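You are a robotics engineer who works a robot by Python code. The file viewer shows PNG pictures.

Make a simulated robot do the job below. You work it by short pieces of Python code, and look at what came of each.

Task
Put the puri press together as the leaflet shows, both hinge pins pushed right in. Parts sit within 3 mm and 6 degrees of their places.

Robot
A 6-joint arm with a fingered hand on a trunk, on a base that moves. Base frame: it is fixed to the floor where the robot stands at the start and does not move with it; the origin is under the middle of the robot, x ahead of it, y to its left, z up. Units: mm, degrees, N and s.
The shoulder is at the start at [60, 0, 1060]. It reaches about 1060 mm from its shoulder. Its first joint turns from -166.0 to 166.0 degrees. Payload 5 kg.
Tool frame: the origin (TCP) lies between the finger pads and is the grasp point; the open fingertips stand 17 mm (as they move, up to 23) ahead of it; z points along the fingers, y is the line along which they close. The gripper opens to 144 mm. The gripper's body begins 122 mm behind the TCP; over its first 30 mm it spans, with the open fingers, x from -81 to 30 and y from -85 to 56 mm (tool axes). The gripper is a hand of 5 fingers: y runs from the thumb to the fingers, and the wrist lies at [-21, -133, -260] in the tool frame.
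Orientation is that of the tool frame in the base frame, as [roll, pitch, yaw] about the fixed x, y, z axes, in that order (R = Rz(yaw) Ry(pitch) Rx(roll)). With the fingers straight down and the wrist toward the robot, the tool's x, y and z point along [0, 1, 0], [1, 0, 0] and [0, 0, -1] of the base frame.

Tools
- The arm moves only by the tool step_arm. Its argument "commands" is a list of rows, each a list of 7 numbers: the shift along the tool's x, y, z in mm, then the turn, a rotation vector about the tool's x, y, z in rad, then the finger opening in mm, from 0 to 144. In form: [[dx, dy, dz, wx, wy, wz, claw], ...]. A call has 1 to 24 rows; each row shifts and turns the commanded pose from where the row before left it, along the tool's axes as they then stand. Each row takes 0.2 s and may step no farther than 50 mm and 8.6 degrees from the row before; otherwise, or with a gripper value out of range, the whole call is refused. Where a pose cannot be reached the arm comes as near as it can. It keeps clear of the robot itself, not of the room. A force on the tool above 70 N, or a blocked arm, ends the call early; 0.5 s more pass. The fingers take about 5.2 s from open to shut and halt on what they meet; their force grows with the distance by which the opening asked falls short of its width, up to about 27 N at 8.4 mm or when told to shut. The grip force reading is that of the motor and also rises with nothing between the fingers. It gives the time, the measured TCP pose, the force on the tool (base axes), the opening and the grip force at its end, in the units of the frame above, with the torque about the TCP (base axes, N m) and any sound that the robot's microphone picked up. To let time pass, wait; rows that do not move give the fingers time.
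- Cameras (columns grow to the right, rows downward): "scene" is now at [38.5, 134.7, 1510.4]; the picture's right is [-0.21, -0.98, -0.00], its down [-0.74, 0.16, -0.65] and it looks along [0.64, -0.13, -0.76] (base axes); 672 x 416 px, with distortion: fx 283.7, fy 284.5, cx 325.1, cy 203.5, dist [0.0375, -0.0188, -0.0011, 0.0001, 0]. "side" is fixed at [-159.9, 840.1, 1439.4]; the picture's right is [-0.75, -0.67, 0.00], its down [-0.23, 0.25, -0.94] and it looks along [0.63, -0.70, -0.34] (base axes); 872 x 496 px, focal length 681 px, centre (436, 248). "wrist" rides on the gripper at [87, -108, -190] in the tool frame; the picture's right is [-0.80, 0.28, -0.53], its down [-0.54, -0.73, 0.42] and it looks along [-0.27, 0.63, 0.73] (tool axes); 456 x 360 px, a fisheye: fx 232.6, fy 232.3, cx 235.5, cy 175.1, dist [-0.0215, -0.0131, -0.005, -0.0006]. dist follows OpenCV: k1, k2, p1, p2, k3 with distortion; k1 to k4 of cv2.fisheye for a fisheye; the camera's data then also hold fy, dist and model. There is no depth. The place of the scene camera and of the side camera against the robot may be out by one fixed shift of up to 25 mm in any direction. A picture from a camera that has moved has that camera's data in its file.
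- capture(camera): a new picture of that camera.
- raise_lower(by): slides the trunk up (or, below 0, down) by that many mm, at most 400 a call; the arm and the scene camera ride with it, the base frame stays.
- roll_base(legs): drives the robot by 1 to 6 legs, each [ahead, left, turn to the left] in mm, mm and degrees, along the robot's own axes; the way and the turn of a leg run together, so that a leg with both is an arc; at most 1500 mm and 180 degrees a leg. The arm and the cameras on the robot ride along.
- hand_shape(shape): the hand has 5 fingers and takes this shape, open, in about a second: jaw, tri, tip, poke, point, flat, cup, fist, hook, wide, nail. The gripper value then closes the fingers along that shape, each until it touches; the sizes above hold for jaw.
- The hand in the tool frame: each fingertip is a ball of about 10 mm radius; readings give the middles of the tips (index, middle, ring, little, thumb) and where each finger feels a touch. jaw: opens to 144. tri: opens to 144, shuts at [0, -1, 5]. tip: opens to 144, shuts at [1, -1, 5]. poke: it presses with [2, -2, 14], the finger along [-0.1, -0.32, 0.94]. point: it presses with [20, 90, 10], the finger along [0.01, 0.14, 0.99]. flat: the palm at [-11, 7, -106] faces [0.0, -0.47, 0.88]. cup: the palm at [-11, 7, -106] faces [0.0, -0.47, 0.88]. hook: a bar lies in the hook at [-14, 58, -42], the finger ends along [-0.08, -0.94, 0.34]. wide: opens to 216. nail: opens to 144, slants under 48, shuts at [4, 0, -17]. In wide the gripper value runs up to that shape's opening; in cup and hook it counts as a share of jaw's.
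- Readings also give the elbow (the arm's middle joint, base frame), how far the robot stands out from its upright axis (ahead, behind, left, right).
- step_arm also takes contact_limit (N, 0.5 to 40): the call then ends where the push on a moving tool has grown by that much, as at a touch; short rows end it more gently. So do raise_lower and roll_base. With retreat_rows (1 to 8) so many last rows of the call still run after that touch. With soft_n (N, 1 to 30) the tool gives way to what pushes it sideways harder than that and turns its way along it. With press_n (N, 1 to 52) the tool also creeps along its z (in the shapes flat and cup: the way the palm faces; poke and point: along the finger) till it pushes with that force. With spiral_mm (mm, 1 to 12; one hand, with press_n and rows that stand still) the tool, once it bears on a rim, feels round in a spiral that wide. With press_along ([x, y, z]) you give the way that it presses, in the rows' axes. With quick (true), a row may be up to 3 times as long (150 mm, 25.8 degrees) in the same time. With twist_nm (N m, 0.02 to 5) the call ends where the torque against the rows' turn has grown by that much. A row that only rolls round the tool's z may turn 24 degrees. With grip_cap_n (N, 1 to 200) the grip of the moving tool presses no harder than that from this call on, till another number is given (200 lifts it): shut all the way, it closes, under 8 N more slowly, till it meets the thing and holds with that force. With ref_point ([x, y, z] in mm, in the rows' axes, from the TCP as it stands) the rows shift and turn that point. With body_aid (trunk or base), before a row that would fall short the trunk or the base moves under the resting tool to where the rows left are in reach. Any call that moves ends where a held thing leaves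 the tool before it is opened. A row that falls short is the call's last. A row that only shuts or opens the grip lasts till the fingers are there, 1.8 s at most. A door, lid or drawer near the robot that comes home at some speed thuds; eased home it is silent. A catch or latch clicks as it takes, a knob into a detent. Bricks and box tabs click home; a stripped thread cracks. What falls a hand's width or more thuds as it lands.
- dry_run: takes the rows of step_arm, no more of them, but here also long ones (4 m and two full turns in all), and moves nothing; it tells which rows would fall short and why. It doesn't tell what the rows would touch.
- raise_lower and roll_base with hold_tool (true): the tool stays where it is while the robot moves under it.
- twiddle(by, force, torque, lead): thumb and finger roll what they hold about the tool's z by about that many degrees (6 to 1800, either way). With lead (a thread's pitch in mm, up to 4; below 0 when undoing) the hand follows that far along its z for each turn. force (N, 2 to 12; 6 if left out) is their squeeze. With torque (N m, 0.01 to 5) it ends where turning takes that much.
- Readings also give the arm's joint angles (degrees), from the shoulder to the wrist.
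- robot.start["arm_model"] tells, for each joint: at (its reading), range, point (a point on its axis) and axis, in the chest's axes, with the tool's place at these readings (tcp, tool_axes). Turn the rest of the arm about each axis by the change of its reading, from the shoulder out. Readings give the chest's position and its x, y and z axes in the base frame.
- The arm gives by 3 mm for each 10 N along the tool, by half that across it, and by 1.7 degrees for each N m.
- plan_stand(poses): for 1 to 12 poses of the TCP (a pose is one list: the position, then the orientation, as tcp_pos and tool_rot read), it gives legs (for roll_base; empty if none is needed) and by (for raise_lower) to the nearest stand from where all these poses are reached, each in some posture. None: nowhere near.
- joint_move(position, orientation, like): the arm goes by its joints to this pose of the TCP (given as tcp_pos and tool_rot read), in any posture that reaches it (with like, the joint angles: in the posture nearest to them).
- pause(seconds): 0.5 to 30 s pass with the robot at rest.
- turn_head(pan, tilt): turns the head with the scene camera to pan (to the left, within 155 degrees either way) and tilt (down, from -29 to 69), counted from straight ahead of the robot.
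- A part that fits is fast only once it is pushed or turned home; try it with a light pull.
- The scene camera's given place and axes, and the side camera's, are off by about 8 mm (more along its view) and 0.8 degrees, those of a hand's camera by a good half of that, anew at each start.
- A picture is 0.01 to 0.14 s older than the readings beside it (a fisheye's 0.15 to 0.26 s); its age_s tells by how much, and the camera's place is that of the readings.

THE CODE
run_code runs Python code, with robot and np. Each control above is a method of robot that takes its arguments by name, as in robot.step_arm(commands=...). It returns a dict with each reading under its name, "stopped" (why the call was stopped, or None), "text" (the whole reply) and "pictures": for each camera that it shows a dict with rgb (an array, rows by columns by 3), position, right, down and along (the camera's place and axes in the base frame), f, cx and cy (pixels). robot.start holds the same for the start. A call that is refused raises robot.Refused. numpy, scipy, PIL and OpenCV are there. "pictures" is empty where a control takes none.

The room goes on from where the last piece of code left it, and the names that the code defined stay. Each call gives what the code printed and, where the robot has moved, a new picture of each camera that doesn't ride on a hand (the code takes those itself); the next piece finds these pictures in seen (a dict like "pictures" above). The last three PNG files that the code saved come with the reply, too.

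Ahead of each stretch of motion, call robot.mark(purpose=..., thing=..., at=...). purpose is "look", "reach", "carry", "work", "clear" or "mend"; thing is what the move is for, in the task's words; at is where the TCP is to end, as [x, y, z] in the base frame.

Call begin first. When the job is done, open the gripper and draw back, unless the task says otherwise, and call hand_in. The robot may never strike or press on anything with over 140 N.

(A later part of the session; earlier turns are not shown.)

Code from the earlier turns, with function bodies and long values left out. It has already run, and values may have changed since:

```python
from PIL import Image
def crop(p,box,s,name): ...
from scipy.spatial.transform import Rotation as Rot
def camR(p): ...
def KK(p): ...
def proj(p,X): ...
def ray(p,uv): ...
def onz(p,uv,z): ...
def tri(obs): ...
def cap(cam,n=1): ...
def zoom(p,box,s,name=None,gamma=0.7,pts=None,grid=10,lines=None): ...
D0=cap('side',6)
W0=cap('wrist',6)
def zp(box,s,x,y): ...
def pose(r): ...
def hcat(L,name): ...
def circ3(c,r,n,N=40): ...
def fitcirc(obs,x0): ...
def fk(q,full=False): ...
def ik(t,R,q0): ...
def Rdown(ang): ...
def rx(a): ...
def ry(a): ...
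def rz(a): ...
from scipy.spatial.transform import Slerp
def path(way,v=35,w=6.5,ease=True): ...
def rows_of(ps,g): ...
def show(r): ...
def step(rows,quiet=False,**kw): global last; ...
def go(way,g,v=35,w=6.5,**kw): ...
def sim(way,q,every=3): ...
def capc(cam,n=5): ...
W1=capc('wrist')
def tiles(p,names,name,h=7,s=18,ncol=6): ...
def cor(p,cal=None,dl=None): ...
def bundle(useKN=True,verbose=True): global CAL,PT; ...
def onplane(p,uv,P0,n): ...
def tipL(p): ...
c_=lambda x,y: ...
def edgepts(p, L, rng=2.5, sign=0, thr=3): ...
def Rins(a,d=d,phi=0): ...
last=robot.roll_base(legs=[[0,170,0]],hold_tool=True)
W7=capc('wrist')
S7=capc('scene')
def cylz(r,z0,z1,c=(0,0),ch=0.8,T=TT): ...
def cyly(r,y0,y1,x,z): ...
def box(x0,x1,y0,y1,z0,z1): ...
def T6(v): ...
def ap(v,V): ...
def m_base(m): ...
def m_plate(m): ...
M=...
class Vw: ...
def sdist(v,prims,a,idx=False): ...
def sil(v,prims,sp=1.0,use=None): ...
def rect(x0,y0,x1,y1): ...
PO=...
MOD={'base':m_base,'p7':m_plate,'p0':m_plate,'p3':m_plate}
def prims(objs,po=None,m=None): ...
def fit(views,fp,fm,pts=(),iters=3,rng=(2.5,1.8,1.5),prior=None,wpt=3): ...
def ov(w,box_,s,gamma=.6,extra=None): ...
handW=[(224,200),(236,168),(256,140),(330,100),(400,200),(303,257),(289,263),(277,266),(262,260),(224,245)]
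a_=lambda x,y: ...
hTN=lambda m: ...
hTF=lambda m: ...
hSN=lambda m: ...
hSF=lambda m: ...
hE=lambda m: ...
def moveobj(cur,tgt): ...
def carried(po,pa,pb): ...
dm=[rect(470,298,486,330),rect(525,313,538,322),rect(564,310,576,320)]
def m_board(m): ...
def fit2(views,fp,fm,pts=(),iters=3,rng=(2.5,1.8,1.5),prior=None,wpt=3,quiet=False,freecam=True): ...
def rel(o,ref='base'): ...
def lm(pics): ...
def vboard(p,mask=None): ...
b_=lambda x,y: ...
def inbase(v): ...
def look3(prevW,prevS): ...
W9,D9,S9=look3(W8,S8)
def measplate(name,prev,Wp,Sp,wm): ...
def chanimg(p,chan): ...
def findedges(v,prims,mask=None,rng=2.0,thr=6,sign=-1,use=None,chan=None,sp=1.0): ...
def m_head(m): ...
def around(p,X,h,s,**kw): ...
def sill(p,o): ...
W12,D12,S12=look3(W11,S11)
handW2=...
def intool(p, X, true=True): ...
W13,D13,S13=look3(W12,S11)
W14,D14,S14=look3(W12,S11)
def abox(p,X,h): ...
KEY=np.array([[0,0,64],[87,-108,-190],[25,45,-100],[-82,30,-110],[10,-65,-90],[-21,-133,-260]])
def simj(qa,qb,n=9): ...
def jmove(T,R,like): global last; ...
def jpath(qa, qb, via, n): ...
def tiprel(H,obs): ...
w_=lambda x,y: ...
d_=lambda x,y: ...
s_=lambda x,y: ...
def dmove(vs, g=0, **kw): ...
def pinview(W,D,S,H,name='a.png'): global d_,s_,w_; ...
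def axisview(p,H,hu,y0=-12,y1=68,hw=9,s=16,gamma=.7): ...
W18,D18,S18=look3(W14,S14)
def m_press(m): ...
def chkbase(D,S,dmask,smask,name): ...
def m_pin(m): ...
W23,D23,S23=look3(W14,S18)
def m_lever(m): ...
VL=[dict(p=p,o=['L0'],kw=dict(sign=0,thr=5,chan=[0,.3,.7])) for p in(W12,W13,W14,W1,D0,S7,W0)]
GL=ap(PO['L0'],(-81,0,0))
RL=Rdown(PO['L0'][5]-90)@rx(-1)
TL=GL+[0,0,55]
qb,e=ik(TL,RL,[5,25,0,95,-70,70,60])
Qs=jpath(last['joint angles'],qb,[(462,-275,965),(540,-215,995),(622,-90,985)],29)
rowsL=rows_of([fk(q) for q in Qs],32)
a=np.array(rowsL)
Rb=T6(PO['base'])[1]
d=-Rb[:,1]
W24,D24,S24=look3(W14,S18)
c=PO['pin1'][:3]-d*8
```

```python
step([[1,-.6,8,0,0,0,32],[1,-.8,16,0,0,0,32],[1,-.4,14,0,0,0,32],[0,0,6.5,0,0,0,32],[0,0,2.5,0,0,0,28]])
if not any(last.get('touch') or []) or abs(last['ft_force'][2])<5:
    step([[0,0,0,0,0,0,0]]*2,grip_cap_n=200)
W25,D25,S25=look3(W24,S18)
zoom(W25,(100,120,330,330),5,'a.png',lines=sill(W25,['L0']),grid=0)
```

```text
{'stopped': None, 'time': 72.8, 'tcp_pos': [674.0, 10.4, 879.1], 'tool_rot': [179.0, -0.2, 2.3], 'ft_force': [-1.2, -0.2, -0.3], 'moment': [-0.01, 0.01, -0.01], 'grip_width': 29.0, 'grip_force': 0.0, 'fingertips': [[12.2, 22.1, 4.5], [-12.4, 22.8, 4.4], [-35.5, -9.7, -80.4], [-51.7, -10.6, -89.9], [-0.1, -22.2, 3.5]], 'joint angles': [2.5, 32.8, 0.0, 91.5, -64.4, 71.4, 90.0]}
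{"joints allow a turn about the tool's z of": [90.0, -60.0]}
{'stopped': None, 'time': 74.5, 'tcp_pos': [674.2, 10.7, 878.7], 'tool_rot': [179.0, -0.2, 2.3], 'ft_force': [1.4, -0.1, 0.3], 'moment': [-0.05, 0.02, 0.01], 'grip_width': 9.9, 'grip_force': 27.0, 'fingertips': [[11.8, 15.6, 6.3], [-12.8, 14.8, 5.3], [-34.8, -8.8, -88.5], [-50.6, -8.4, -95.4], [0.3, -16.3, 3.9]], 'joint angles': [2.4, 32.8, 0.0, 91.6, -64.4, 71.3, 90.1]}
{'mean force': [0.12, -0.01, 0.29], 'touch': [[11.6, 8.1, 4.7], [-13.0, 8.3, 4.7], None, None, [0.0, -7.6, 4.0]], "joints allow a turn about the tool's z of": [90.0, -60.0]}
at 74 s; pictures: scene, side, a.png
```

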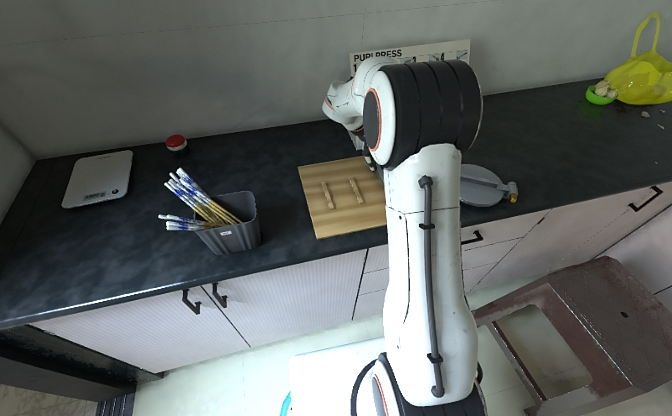

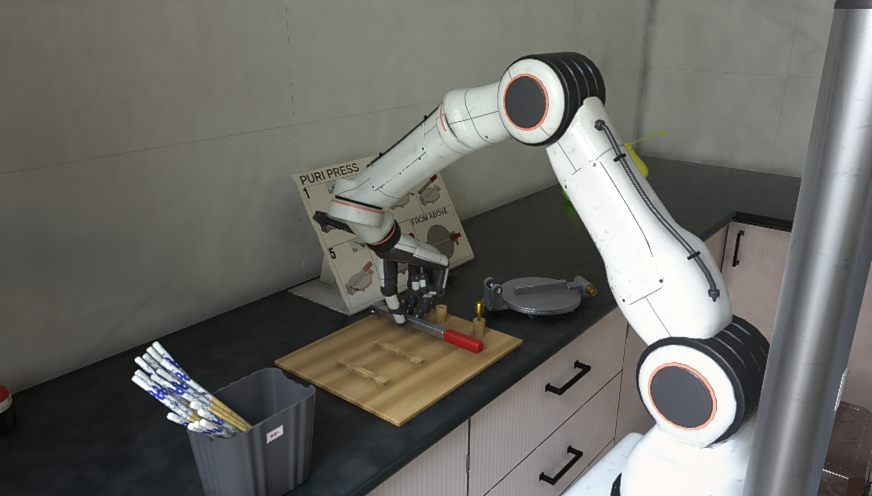

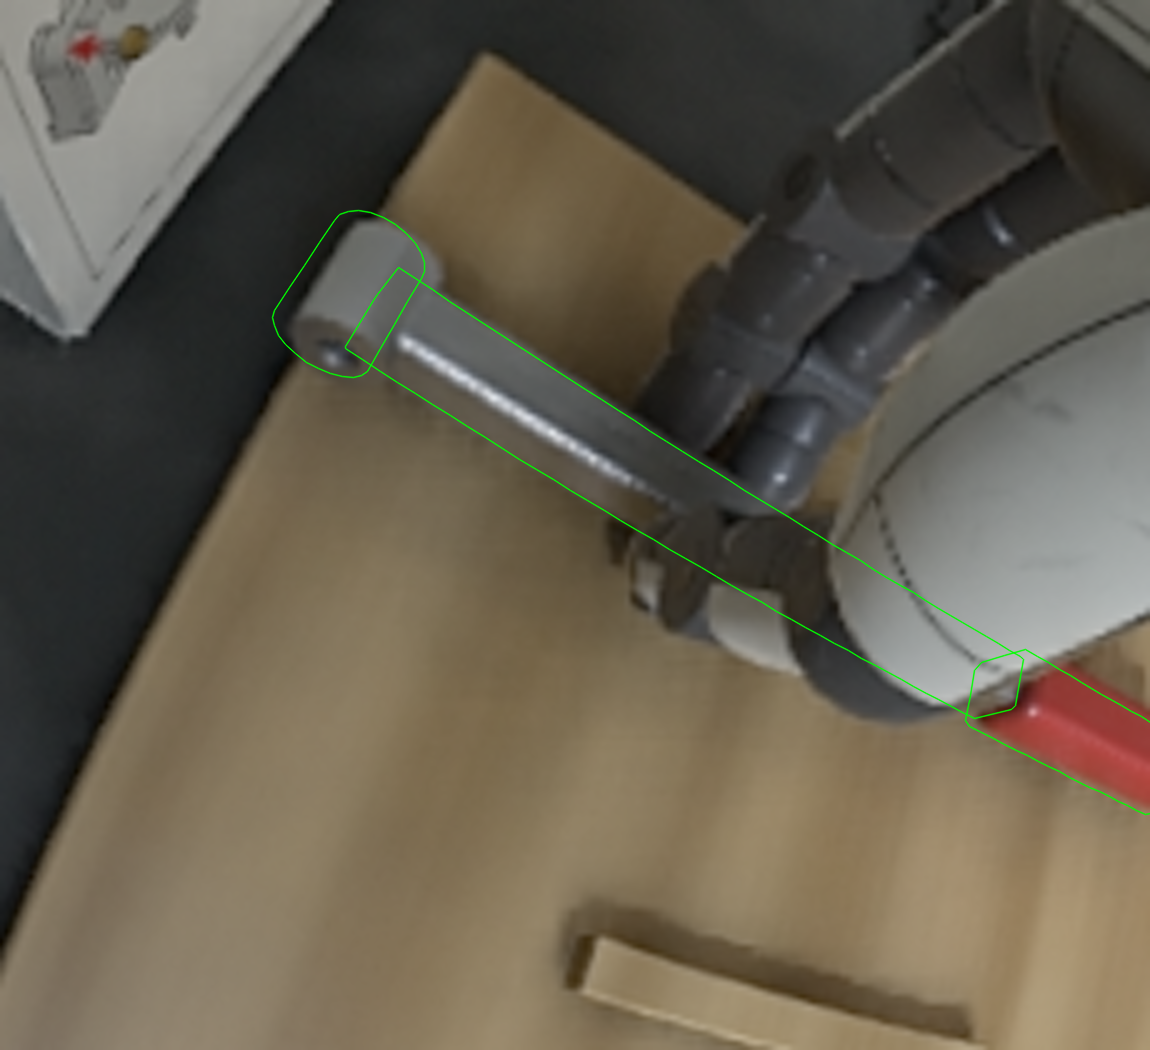

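```python
PO['L25']=PO['L0'].copy(); PO['L25'][0]=752.3; MOD['L25']=m_lever
wl=moveobj(PO['L25'],inbase([M['Lt'],0,M['ht']+30,0,0,0])); print(wl[0])
robot.mark(purpose='carry',thing='lever',at=[float(x) for x in (wl[0]-[0,0,30]).round()])
t,R=pose(last); Rm=Slerp([0,1],Rot.from_matrix([R,wl[1]]))
go([(t+[0,0,45],R),(t+[-2,-5,88],R),((612,-120,978),Rm(.55).as_matrix()),(wl[0]+[4,8,22],wl[1]),wl],0,v=28)
W26,D26,S26=look3(W9,S18)
PO['L26']=carried(PO['L25'],W25,W26); MOD['L26']=m_lever; print(rel('L26'))
zoom(W26,(100,120,350,320),6,'a.png',lines=sill(W26,['L26']),grid=0)
hcat([zoom(D26,(470,235,620,330),6,gamma=.6,lines=sill(D26,['L26'])),zoom(S26,(425,125,545,215),6,gamma=.6,lines=sill(S26,['L26']))],'b.png')
```

```text
[ 560.61 -230.8   943.76]
{'stopped': None, 'time': 78.7, 'tcp_pos': [559.1, -228.2, 942.8], 'tool_rot': [179.1, -0.3, 61.3], 'ft_force': [0.2, -0.4, -1.1], 'moment': [0.11, -0.07, -0.01], 'grip_width': 8.4, 'grip_force': 26.6, 'fingertips': [[11.8, 15.6, 6.3], [-12.8, 14.8, 5.3], [-35.6, -6.2, -92.5], [-52.6, -7.5, -100.7], [0.3, -16.3, 3.9]], 'joint angles': [43.9, 17.0, 0.0, 105.0, 17.9, 26.6, -41.7]}
{'touch': [[12.1, 8.4, 5.1], [-13.4, 8.3, 6.1], None, None, [-0.3, -8.2, 4.3]], "joints allow a turn about the tool's z of": [0.0, -100.0]}
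[105.61   2.39  62.     0.1   -0.21  -0.15]
[(570, 900, 3), (540, 720, 3)]
at 79 s; pictures: scene, side, a.png, b.png
```

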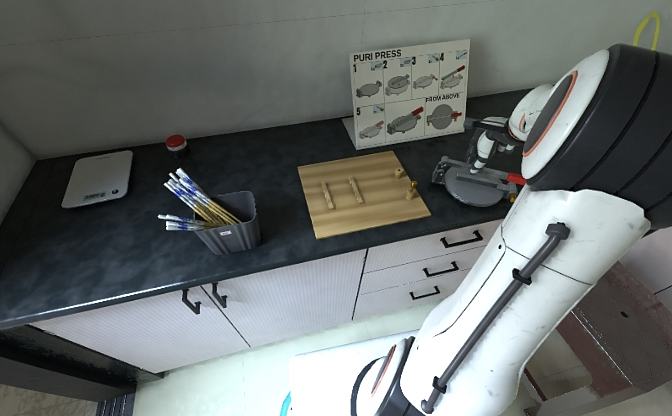

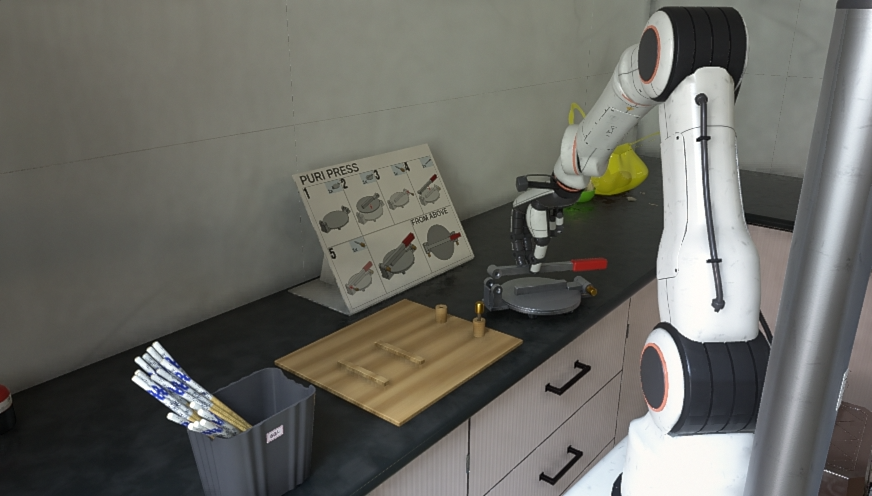

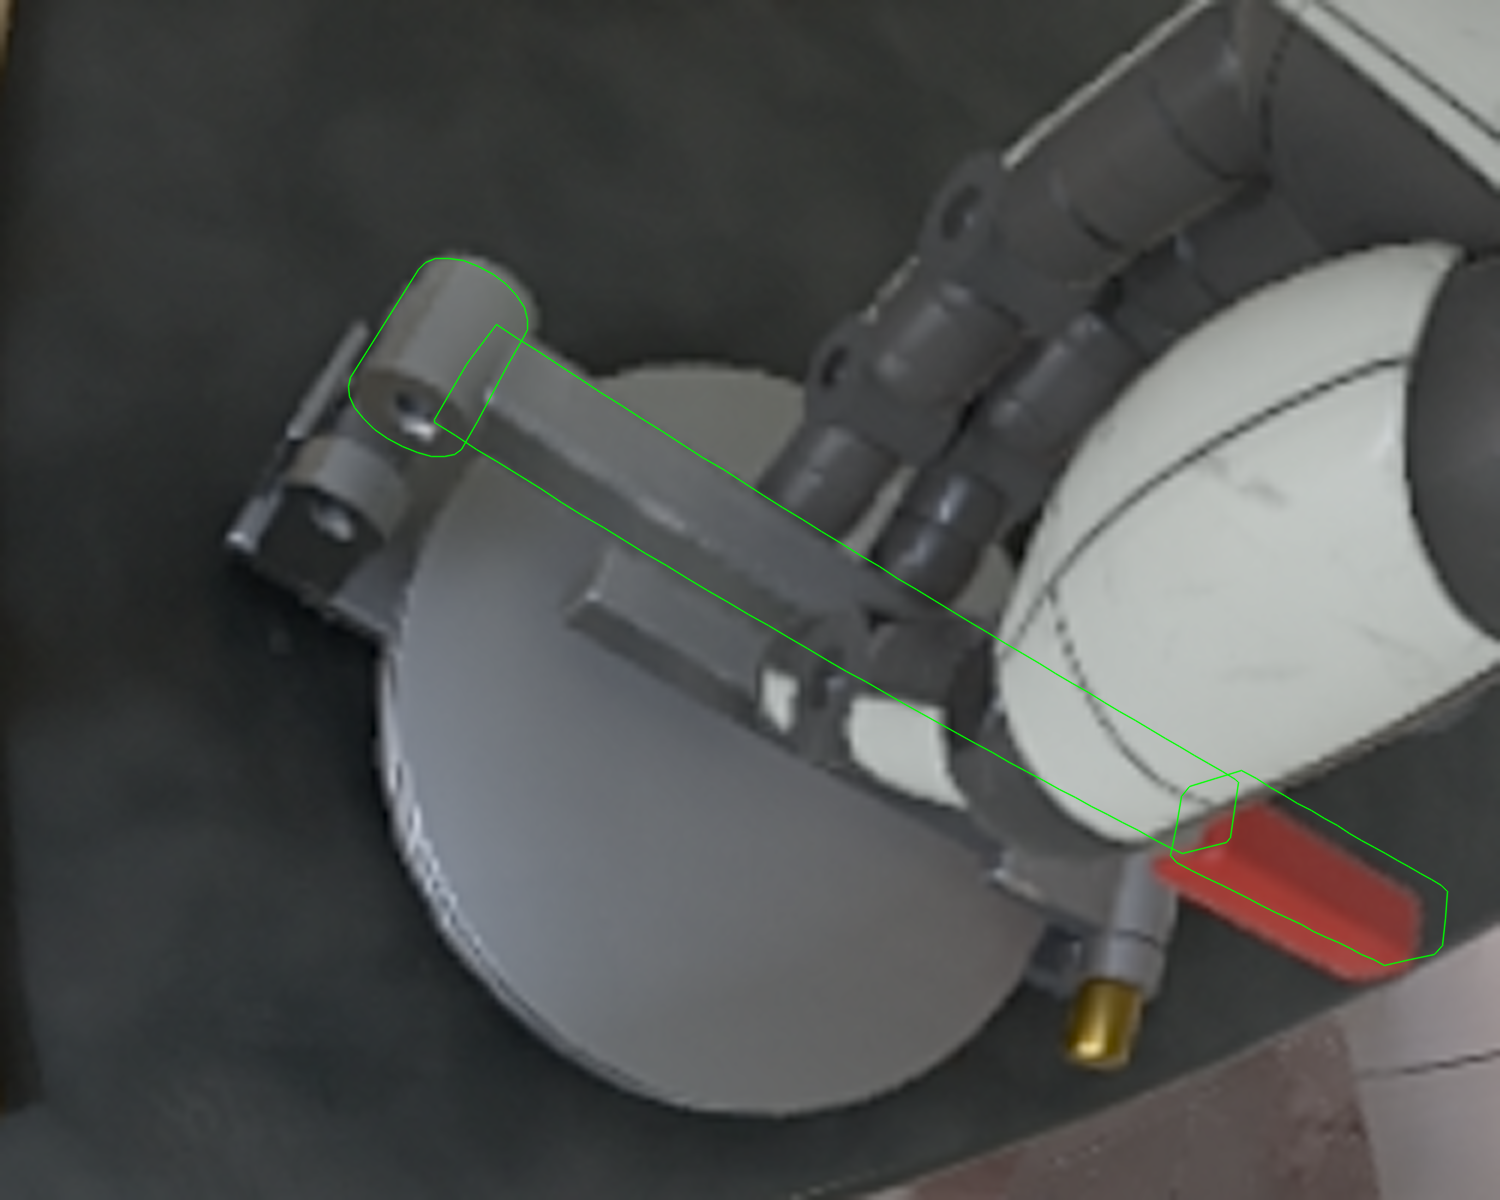

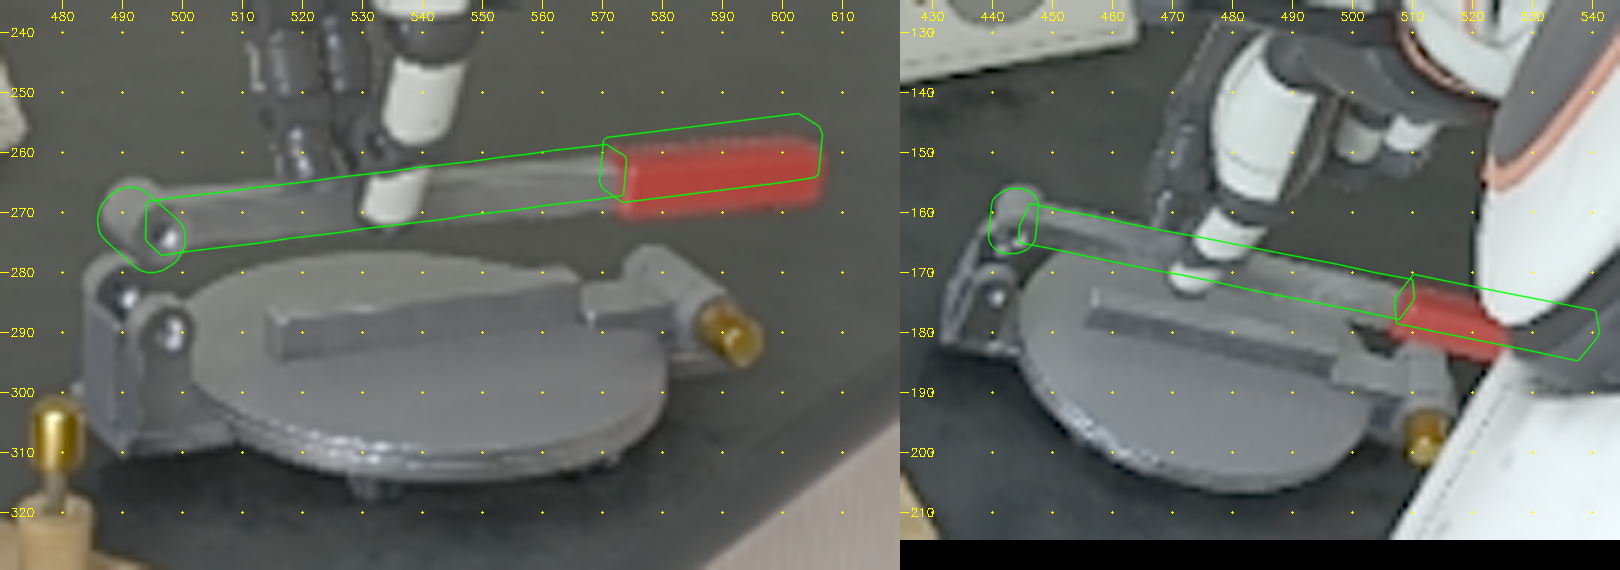

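```python
MOD['base']=m_press
PO['L26']=inbase([104.5,2.2,65,0,-2.5,-.1])
w_=lambda x,y:zp((100,120),6,x,y); d_=lambda x,y:zp((470,235),6,x,y); s_=lambda x,y:zp((425,125),6,x-900,y)
hL=lambda m:(0,m['lw'],0)
kwL=dict(chan=[.55,.35,.1])
V26=[dict(p=W26,o=['base','L26'],mask=[handW,rect(275,281,295,302),rect(322,280,345,290)],kw=kwL),dict(p=D26,o=['base','L26'],mask=dm+[rect(510,235,546,268),rect(586,284,600,298)],kw=kwL),dict(p=S26,o=['base','L26'],mask=[rect(464,125,490,168),rect(521,125,560,220),rect(507,192,520,205)],kw=kwL)]
P26=[(W26,w_(416,416),'L26',hL),(W26,w_(331,516),'base',hTN),(D26,d_(164,235),'L26',hL),(D26,d_(171,333),'base',hTN),(S26,s_(1014,236),'L26',hL),(S26,s_(997,295),'base',hTN)]
fit2(V26+[vboard(W26),vboard(S26)],{'L26':range(6),'base':[0,1,2,5]},['lr','lw','bw','bh','l2','hw2','hh'],P26,wpt=1.5,iters=4,prior=lambda po,m:[(po['base'][2]-872.84)/.3,rel('L26')[3]/2])
print(rel('L26'))
Image.fromarray(ov(V26[0],(125,150,350,315),6,extra=sill(W26,['L26'])[:1]+sill(W26,['base'])[1:2])).save('a.png')
hcat([ov(V26[1],(475,245,615,325),7),ov(V26[2],(425,145,535,215),6)],'b.png')
```

```text
L26 [ 596.91 -162.45  938.28    0.59   -2.91   61.03] sd [0.36 0.27 0.3  1.   0.12 0.16]
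base [ 549.09 -253.22  873.15    0.      0.     60.67] sd [0.16 0.12 0.11 0.1 ]
{'lr': 10.69, 'lw': 12.54, 'bw': 8.1, 'bh': 7.12, 'l2': 253.69, 'hw2': 8.76, 'hh': 10.46}
[('wrist', 'L26', 401, 0.2), ('side', 'L26', 415, 0.18), ('scene', 'L26', 171, 0.13), ('wrist', 'board', 160, 0.11), ('scene', 'board', 120, 0.11)]
[[-0.5, -0.3], [0.1, 0.2], [-0.1, -0.4], [-0.9, 0.2], [0.8, -0.3], [-0.6, -0.4]]
wrist [ 1.14  0.12  0.89 -0.04  0.07  0.08]
scene [ 0.2   0.12  0.13 -0.01  0.01 -0.04]
[102.56   2.77  65.14   0.59  -2.91   0.35]
[(560, 980, 3), (420, 660, 3)]
at 79 s; pictures: a.png, b.png
```

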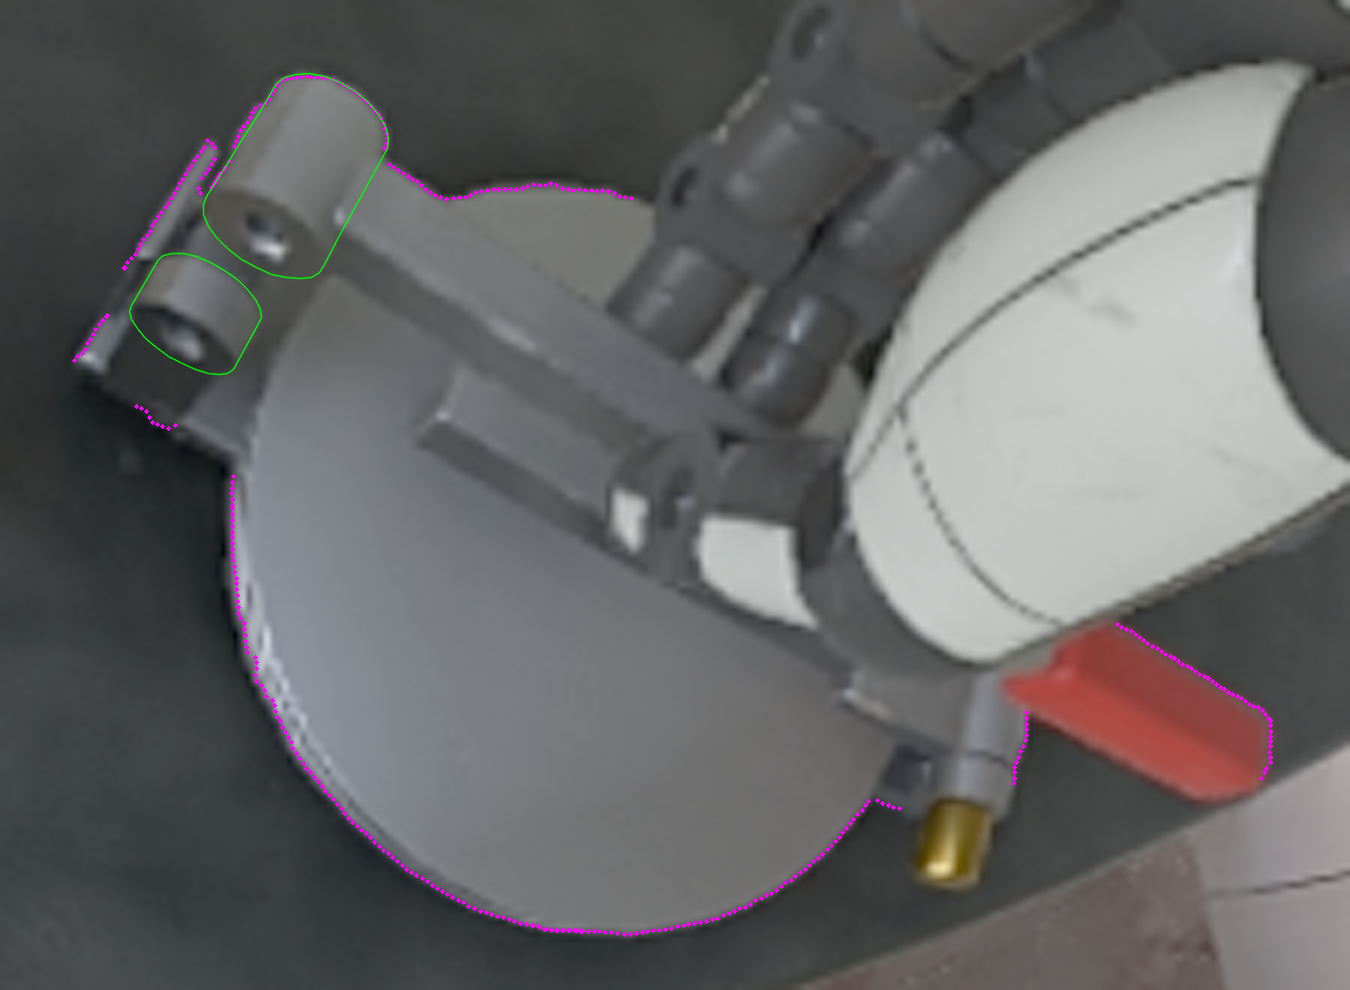

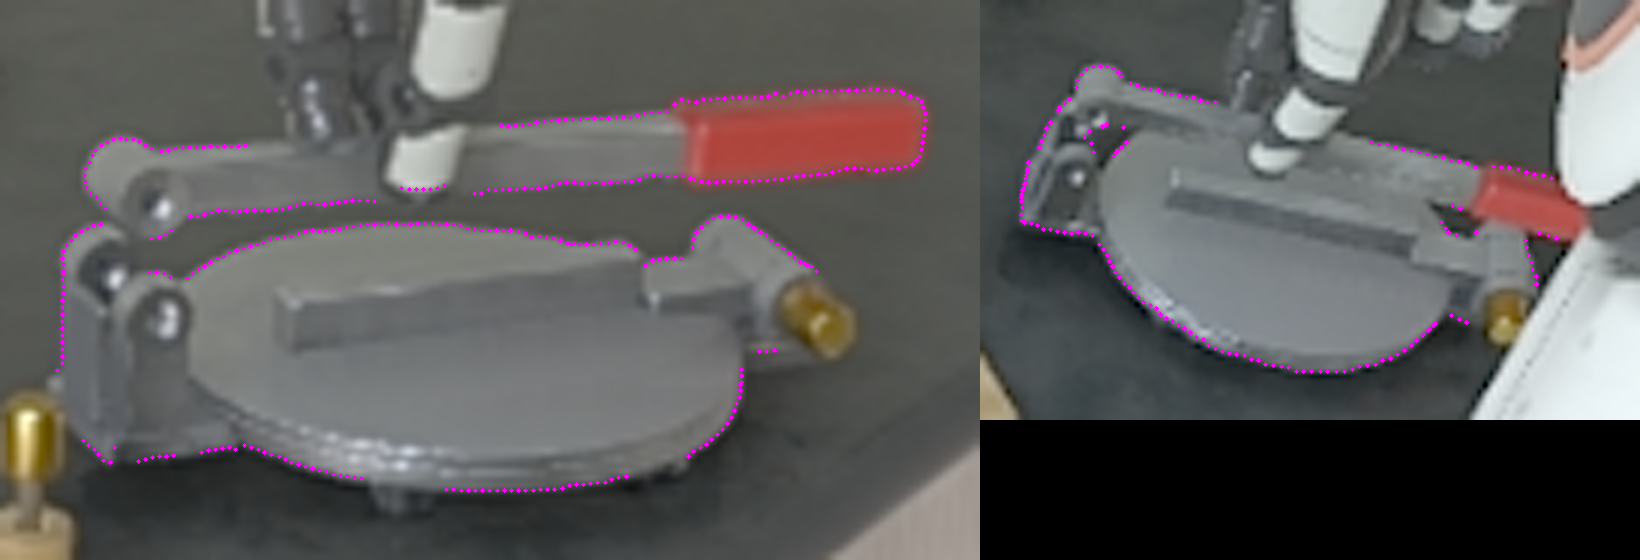

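```python
Rb=T6(PO['base'])[1]; d=-Rb[:,1]
go([moveobj(PO['L26'],inbase([103.6,0,55,0.3,-.2,0]))],0,v=4)
def measlever(name,prev,Wp,Sp,held=True):
    W,D,S=look3(Wp,Sp); PO[name]=carried(PO[prev],Wp,W) if held else PO[prev].copy(); MOD[name]=m_lever; print('pred',rel(name)); r0=rel(name)
    u,v=proj(cor(W),ap(PO['base'],(-M['Ls'],M['go']+11,M['hs'])))[0]
    V=[dict(p=W,o=['base',name],mask=[handW if held else handW2,rect(u-11,v-12,u+11,v+12)],kw=kwL),dict(p=D,o=['base',name],mask=dm+[rect(508,235,548,280),rect(586,284,600,298)],kw=kwL),dict(p=S,o=['base',name],mask=[rect(460,125,490,172),rect(519,125,560,220),rect(507,192,520,205)],kw=kwL)]
    fit2(V+[vboard(W),vboard(S)],{name:range(6)},[],iters=4,prior=lambda po,m:[rel(name)[3]/1.5,(rel(name)[1]-r0[1])/3],quiet=True)
    print(rel(name))
    c=ap(PO['base'],(M['Lt'],0,M['ht']+5))
    hcat([around(p,c,h,s,grid=0,gamma=.6) for p,h,s in((W,36,9),(D,18,14),(S,16,15))],'a.png')
    hcat([around(p,c,h,s,lines=sill(p,[name])[:1]+[sill(p,['base'])[k] for k in(1,3)],grid=0,gamma=.6) for p,h,s in((W,36,9),(D,18,14),(S,16,15))],'b.png')
    return W,D,S
W27,D27,S27=measlever('L27','L26',W26,S26)
```

```text
{'stopped': None, 'time': 80.0, 'tcp_pos': [562.3, -228.6, 937.9], 'tool_rot': [179.0, 2.5, 60.8], 'ft_force': [-0.6, -0.1, -1.8], 'moment': [0.06, -0.08, 0.0], 'grip_width': 8.4, 'grip_force': 27.1, 'fingertips': [[11.8, 15.6, 6.3], [-12.8, 14.8, 5.3], [-35.6, -6.2, -92.5], [-52.6, -7.5, -100.7], [0.3, -16.3, 3.9]], 'joint angles': [42.3, 17.2, 0.0, 105.8, 11.9, 23.3, -34.4]}
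{'touch': [[12.0, 8.2, 4.8], [-12.9, 7.6, 6.5], None, None, [-0.2, -7.4, 3.8]], "joints allow a turn about the tool's z of": [0.0, 0.0]}
pred [103.46  -0.89  56.54   0.48  -0.11  -0.14]
L27 [ 600.33 -161.22  929.02    1.44   -0.25   60.22] sd [0.31 0.22 0.37 0.77 0.11 0.1 ]
[105.31   0.38  55.88   1.44  -0.25  -0.45]
[(648, 648, 3), (504, 504, 3), (480, 480, 3)]
[(648, 648, 3), (504, 504, 3), (480, 480, 3)]
at 80 s; pictures: scene, side, a.png, b.png
```

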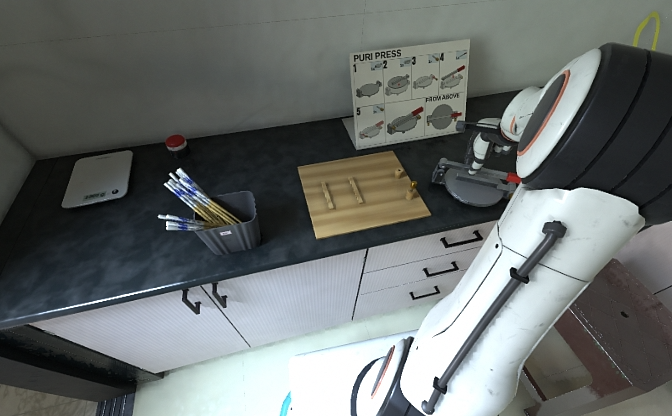

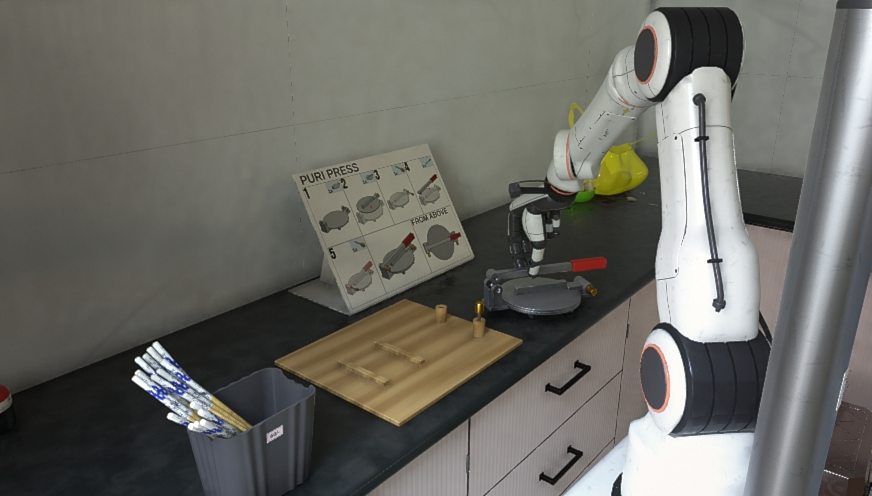

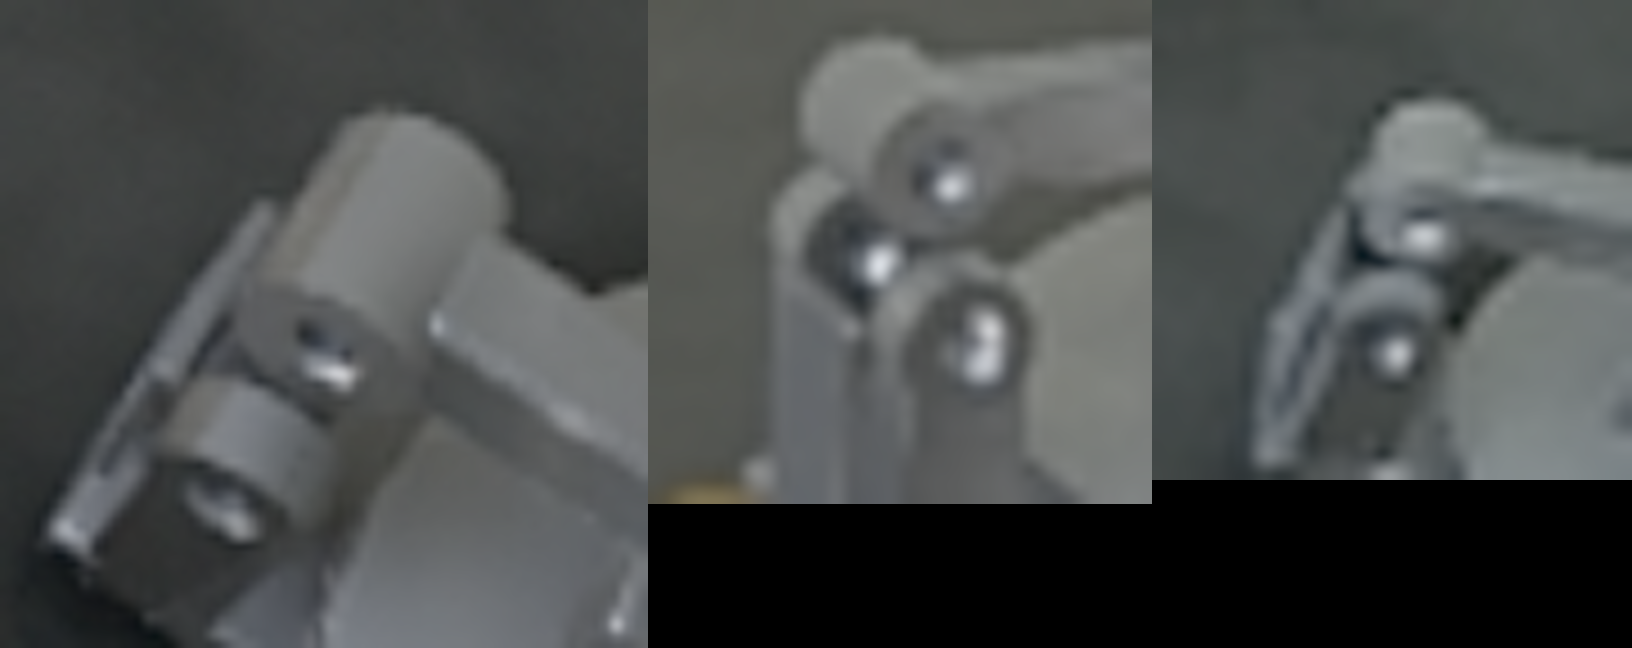

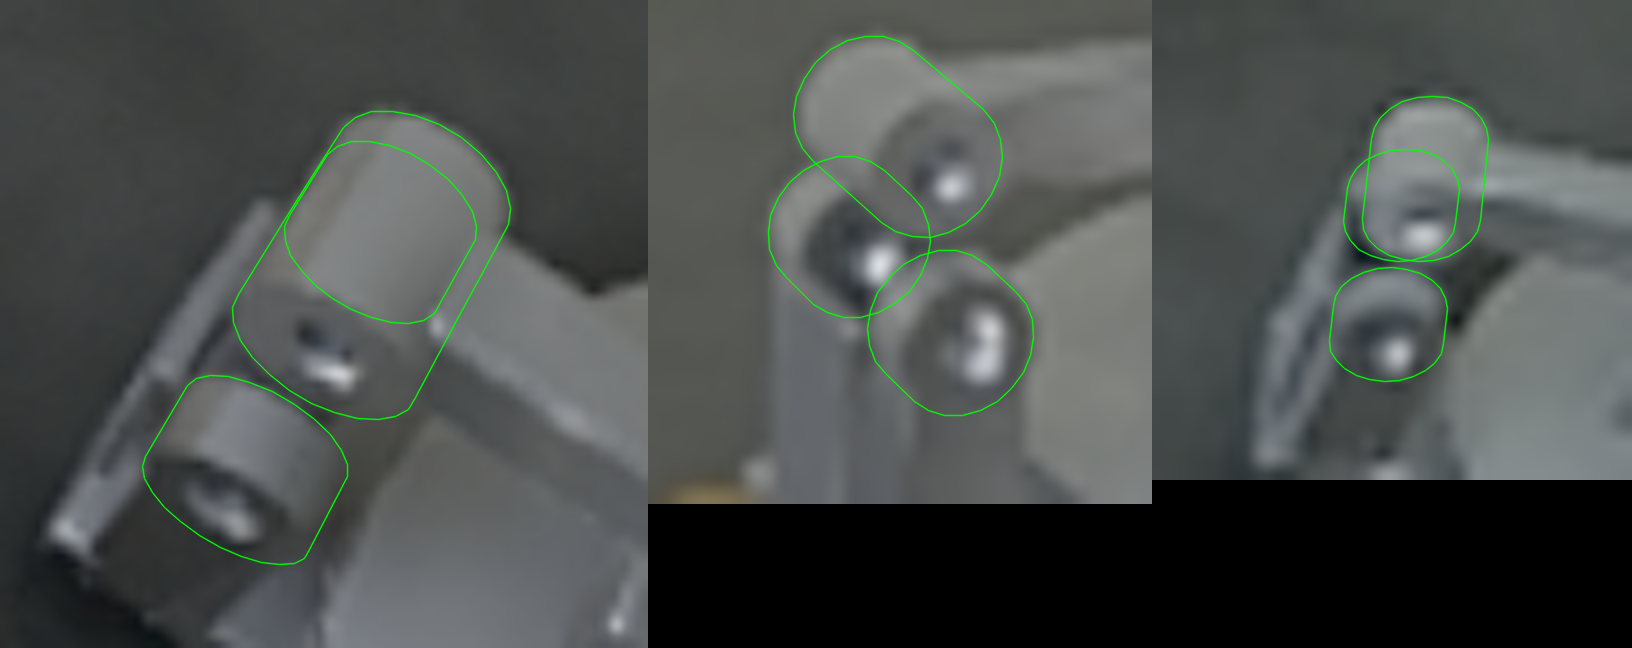

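```python
dmove([(-.9,-.4,-1)]+[(0,0,-2)]*3+[(0,0,-3.5)]*3+[(0,0,-2.5)],contact_limit=2)
W28,D28,S28=measlever('L28','L27',W27,S27)
```

```text
{'stopped': None, 'time': 81.9, 'tcp_pos': [562.2, -230.6, 917.3], 'tool_rot': [179.0, 2.5, 60.8], 'ft_force': [0.2, -0.5, -1.0], 'moment': [0.08, -0.05, -0.03], 'grip_width': 8.5, 'grip_force': 26.4, 'fingertips': [[11.8, 15.6, 6.3], [-12.8, 14.8, 5.3], [-35.6, -6.2, -92.5], [-52.6, -7.5, -100.7], [-0.7, -15.8, 4.0]], 'joint angles': [42.4, 18.9, 0.0, 106.5, 15.2, 20.7, -36.6]}
{'touch': [[12.3, 8.0, 5.1], [-13.1, 7.8, 6.1], None, None, [-0.2, -8.7, 4.3]], "joints allow a turn about the tool's z of": [0.0, 0.0]}
pred [103.52  -0.51  35.28   1.44  -0.25  -0.45]
L28 [ 600.64 -163.13  908.69    1.2    -0.01   60.04] sd [0.42 0.35 0.48 0.83 0.13 0.12]
[103.8   -0.83  35.55   1.2   -0.01  -0.63]
[(648, 648, 3), (504, 504, 3), (480, 480, 3)]
[(648, 648, 3), (504, 504, 3), (480, 480, 3)]
at 82 s; pictures: scene, side, a.png, b.png
```

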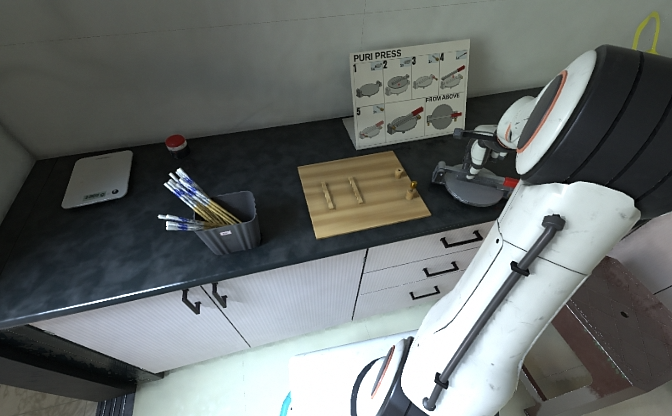

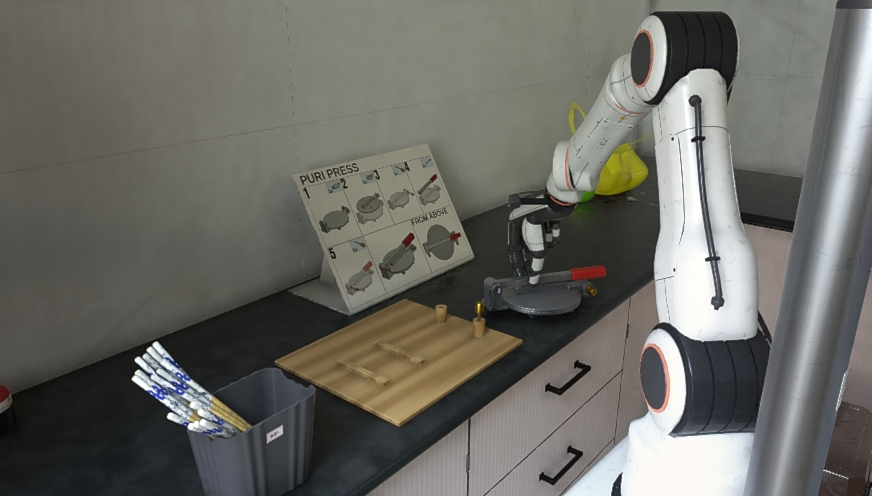

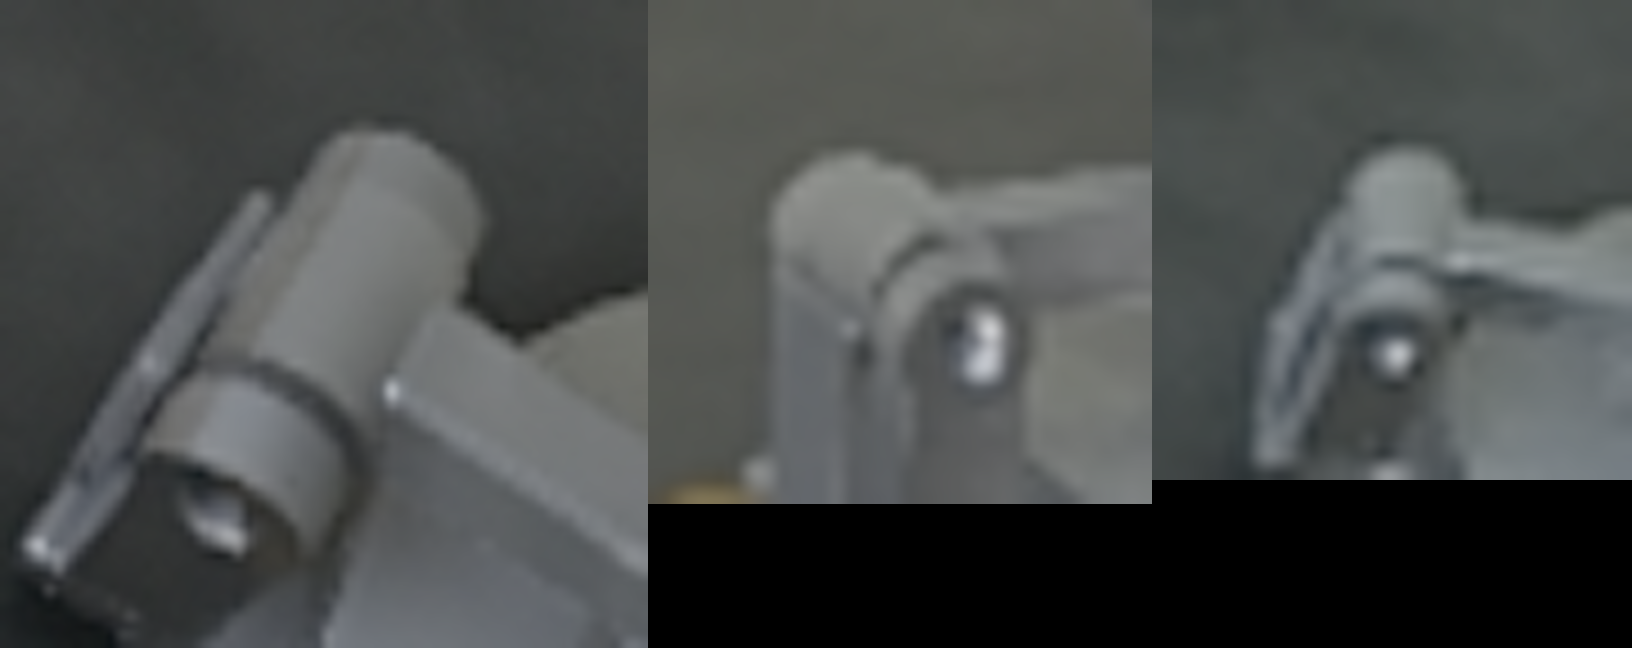

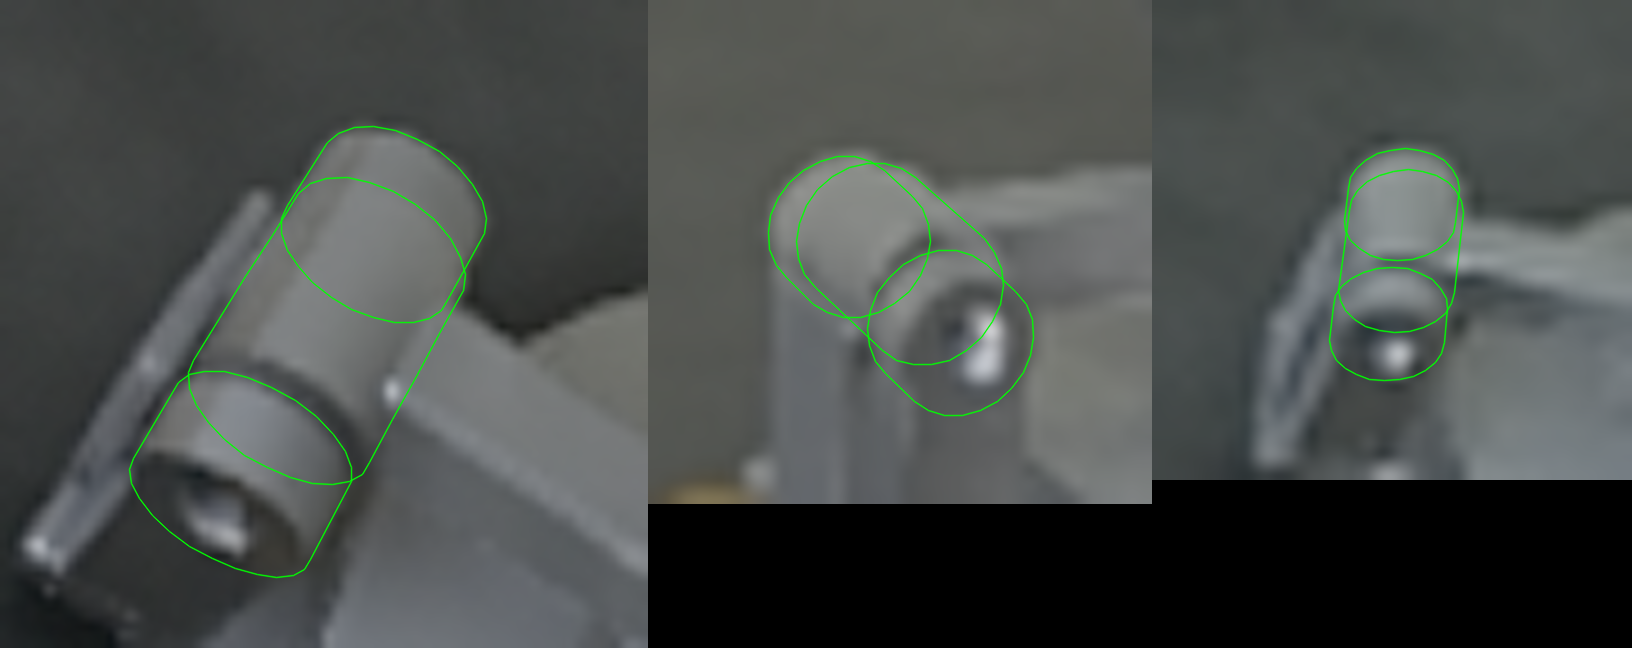

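```python
wl=moveobj(PO['L28'],inbase([104.0,-.3,32.0,1.0,-.6,-.2]))
step(rows_of(path([pose(last),wl],v=1.6,ease=False),0)+[[0,0,0,0,0,0,0]]*2)
W29,D29,S29=measlever('L29','L28',W28,S28)
```

```text
{'stopped': None, 'time': 83.0, 'tcp_pos': [562.4, -230.9, 914.7], 'tool_rot': [178.5, 2.3, 61.1], 'ft_force': [-0.3, 0.7, -1.0], 'moment': [0.08, -0.06, 0.0], 'grip_width': 8.5, 'grip_force': 27.2, 'fingertips': [[11.8, 15.6, 6.3], [-12.8, 14.8, 5.3], [-35.6, -6.2, -92.5], [-52.6, -7.5, -100.7], [-0.7, -15.8, 4.0]], 'joint angles': [42.7, 19.1, 0.0, 106.9, 19.0, 20.0, -40.3]}
{'mean force': [-0.13, 0.08, -1.14], 'touch': [[12.3, 7.7, 4.3], [-12.8, 7.3, 6.5], None, None, [-0.7, -8.3, 3.1]], "joints allow a turn about the tool's z of": [0.0, 0.0]}
pred [103.66  -0.79  33.22   0.7   -0.22  -0.31]
L29 [ 600.   -160.06  906.24    0.96   -0.06   60.76] sd [0.5  0.47 0.57 0.84 0.16 0.14]
[106.16   1.24  33.1    0.96  -0.06   0.09]
[(648, 648, 3), (504, 504, 3), (480, 480, 3)]
[(648, 648, 3), (504, 504, 3), (480, 480, 3)]
at 83 s; pictures: scene, side, a.png, b.png
```

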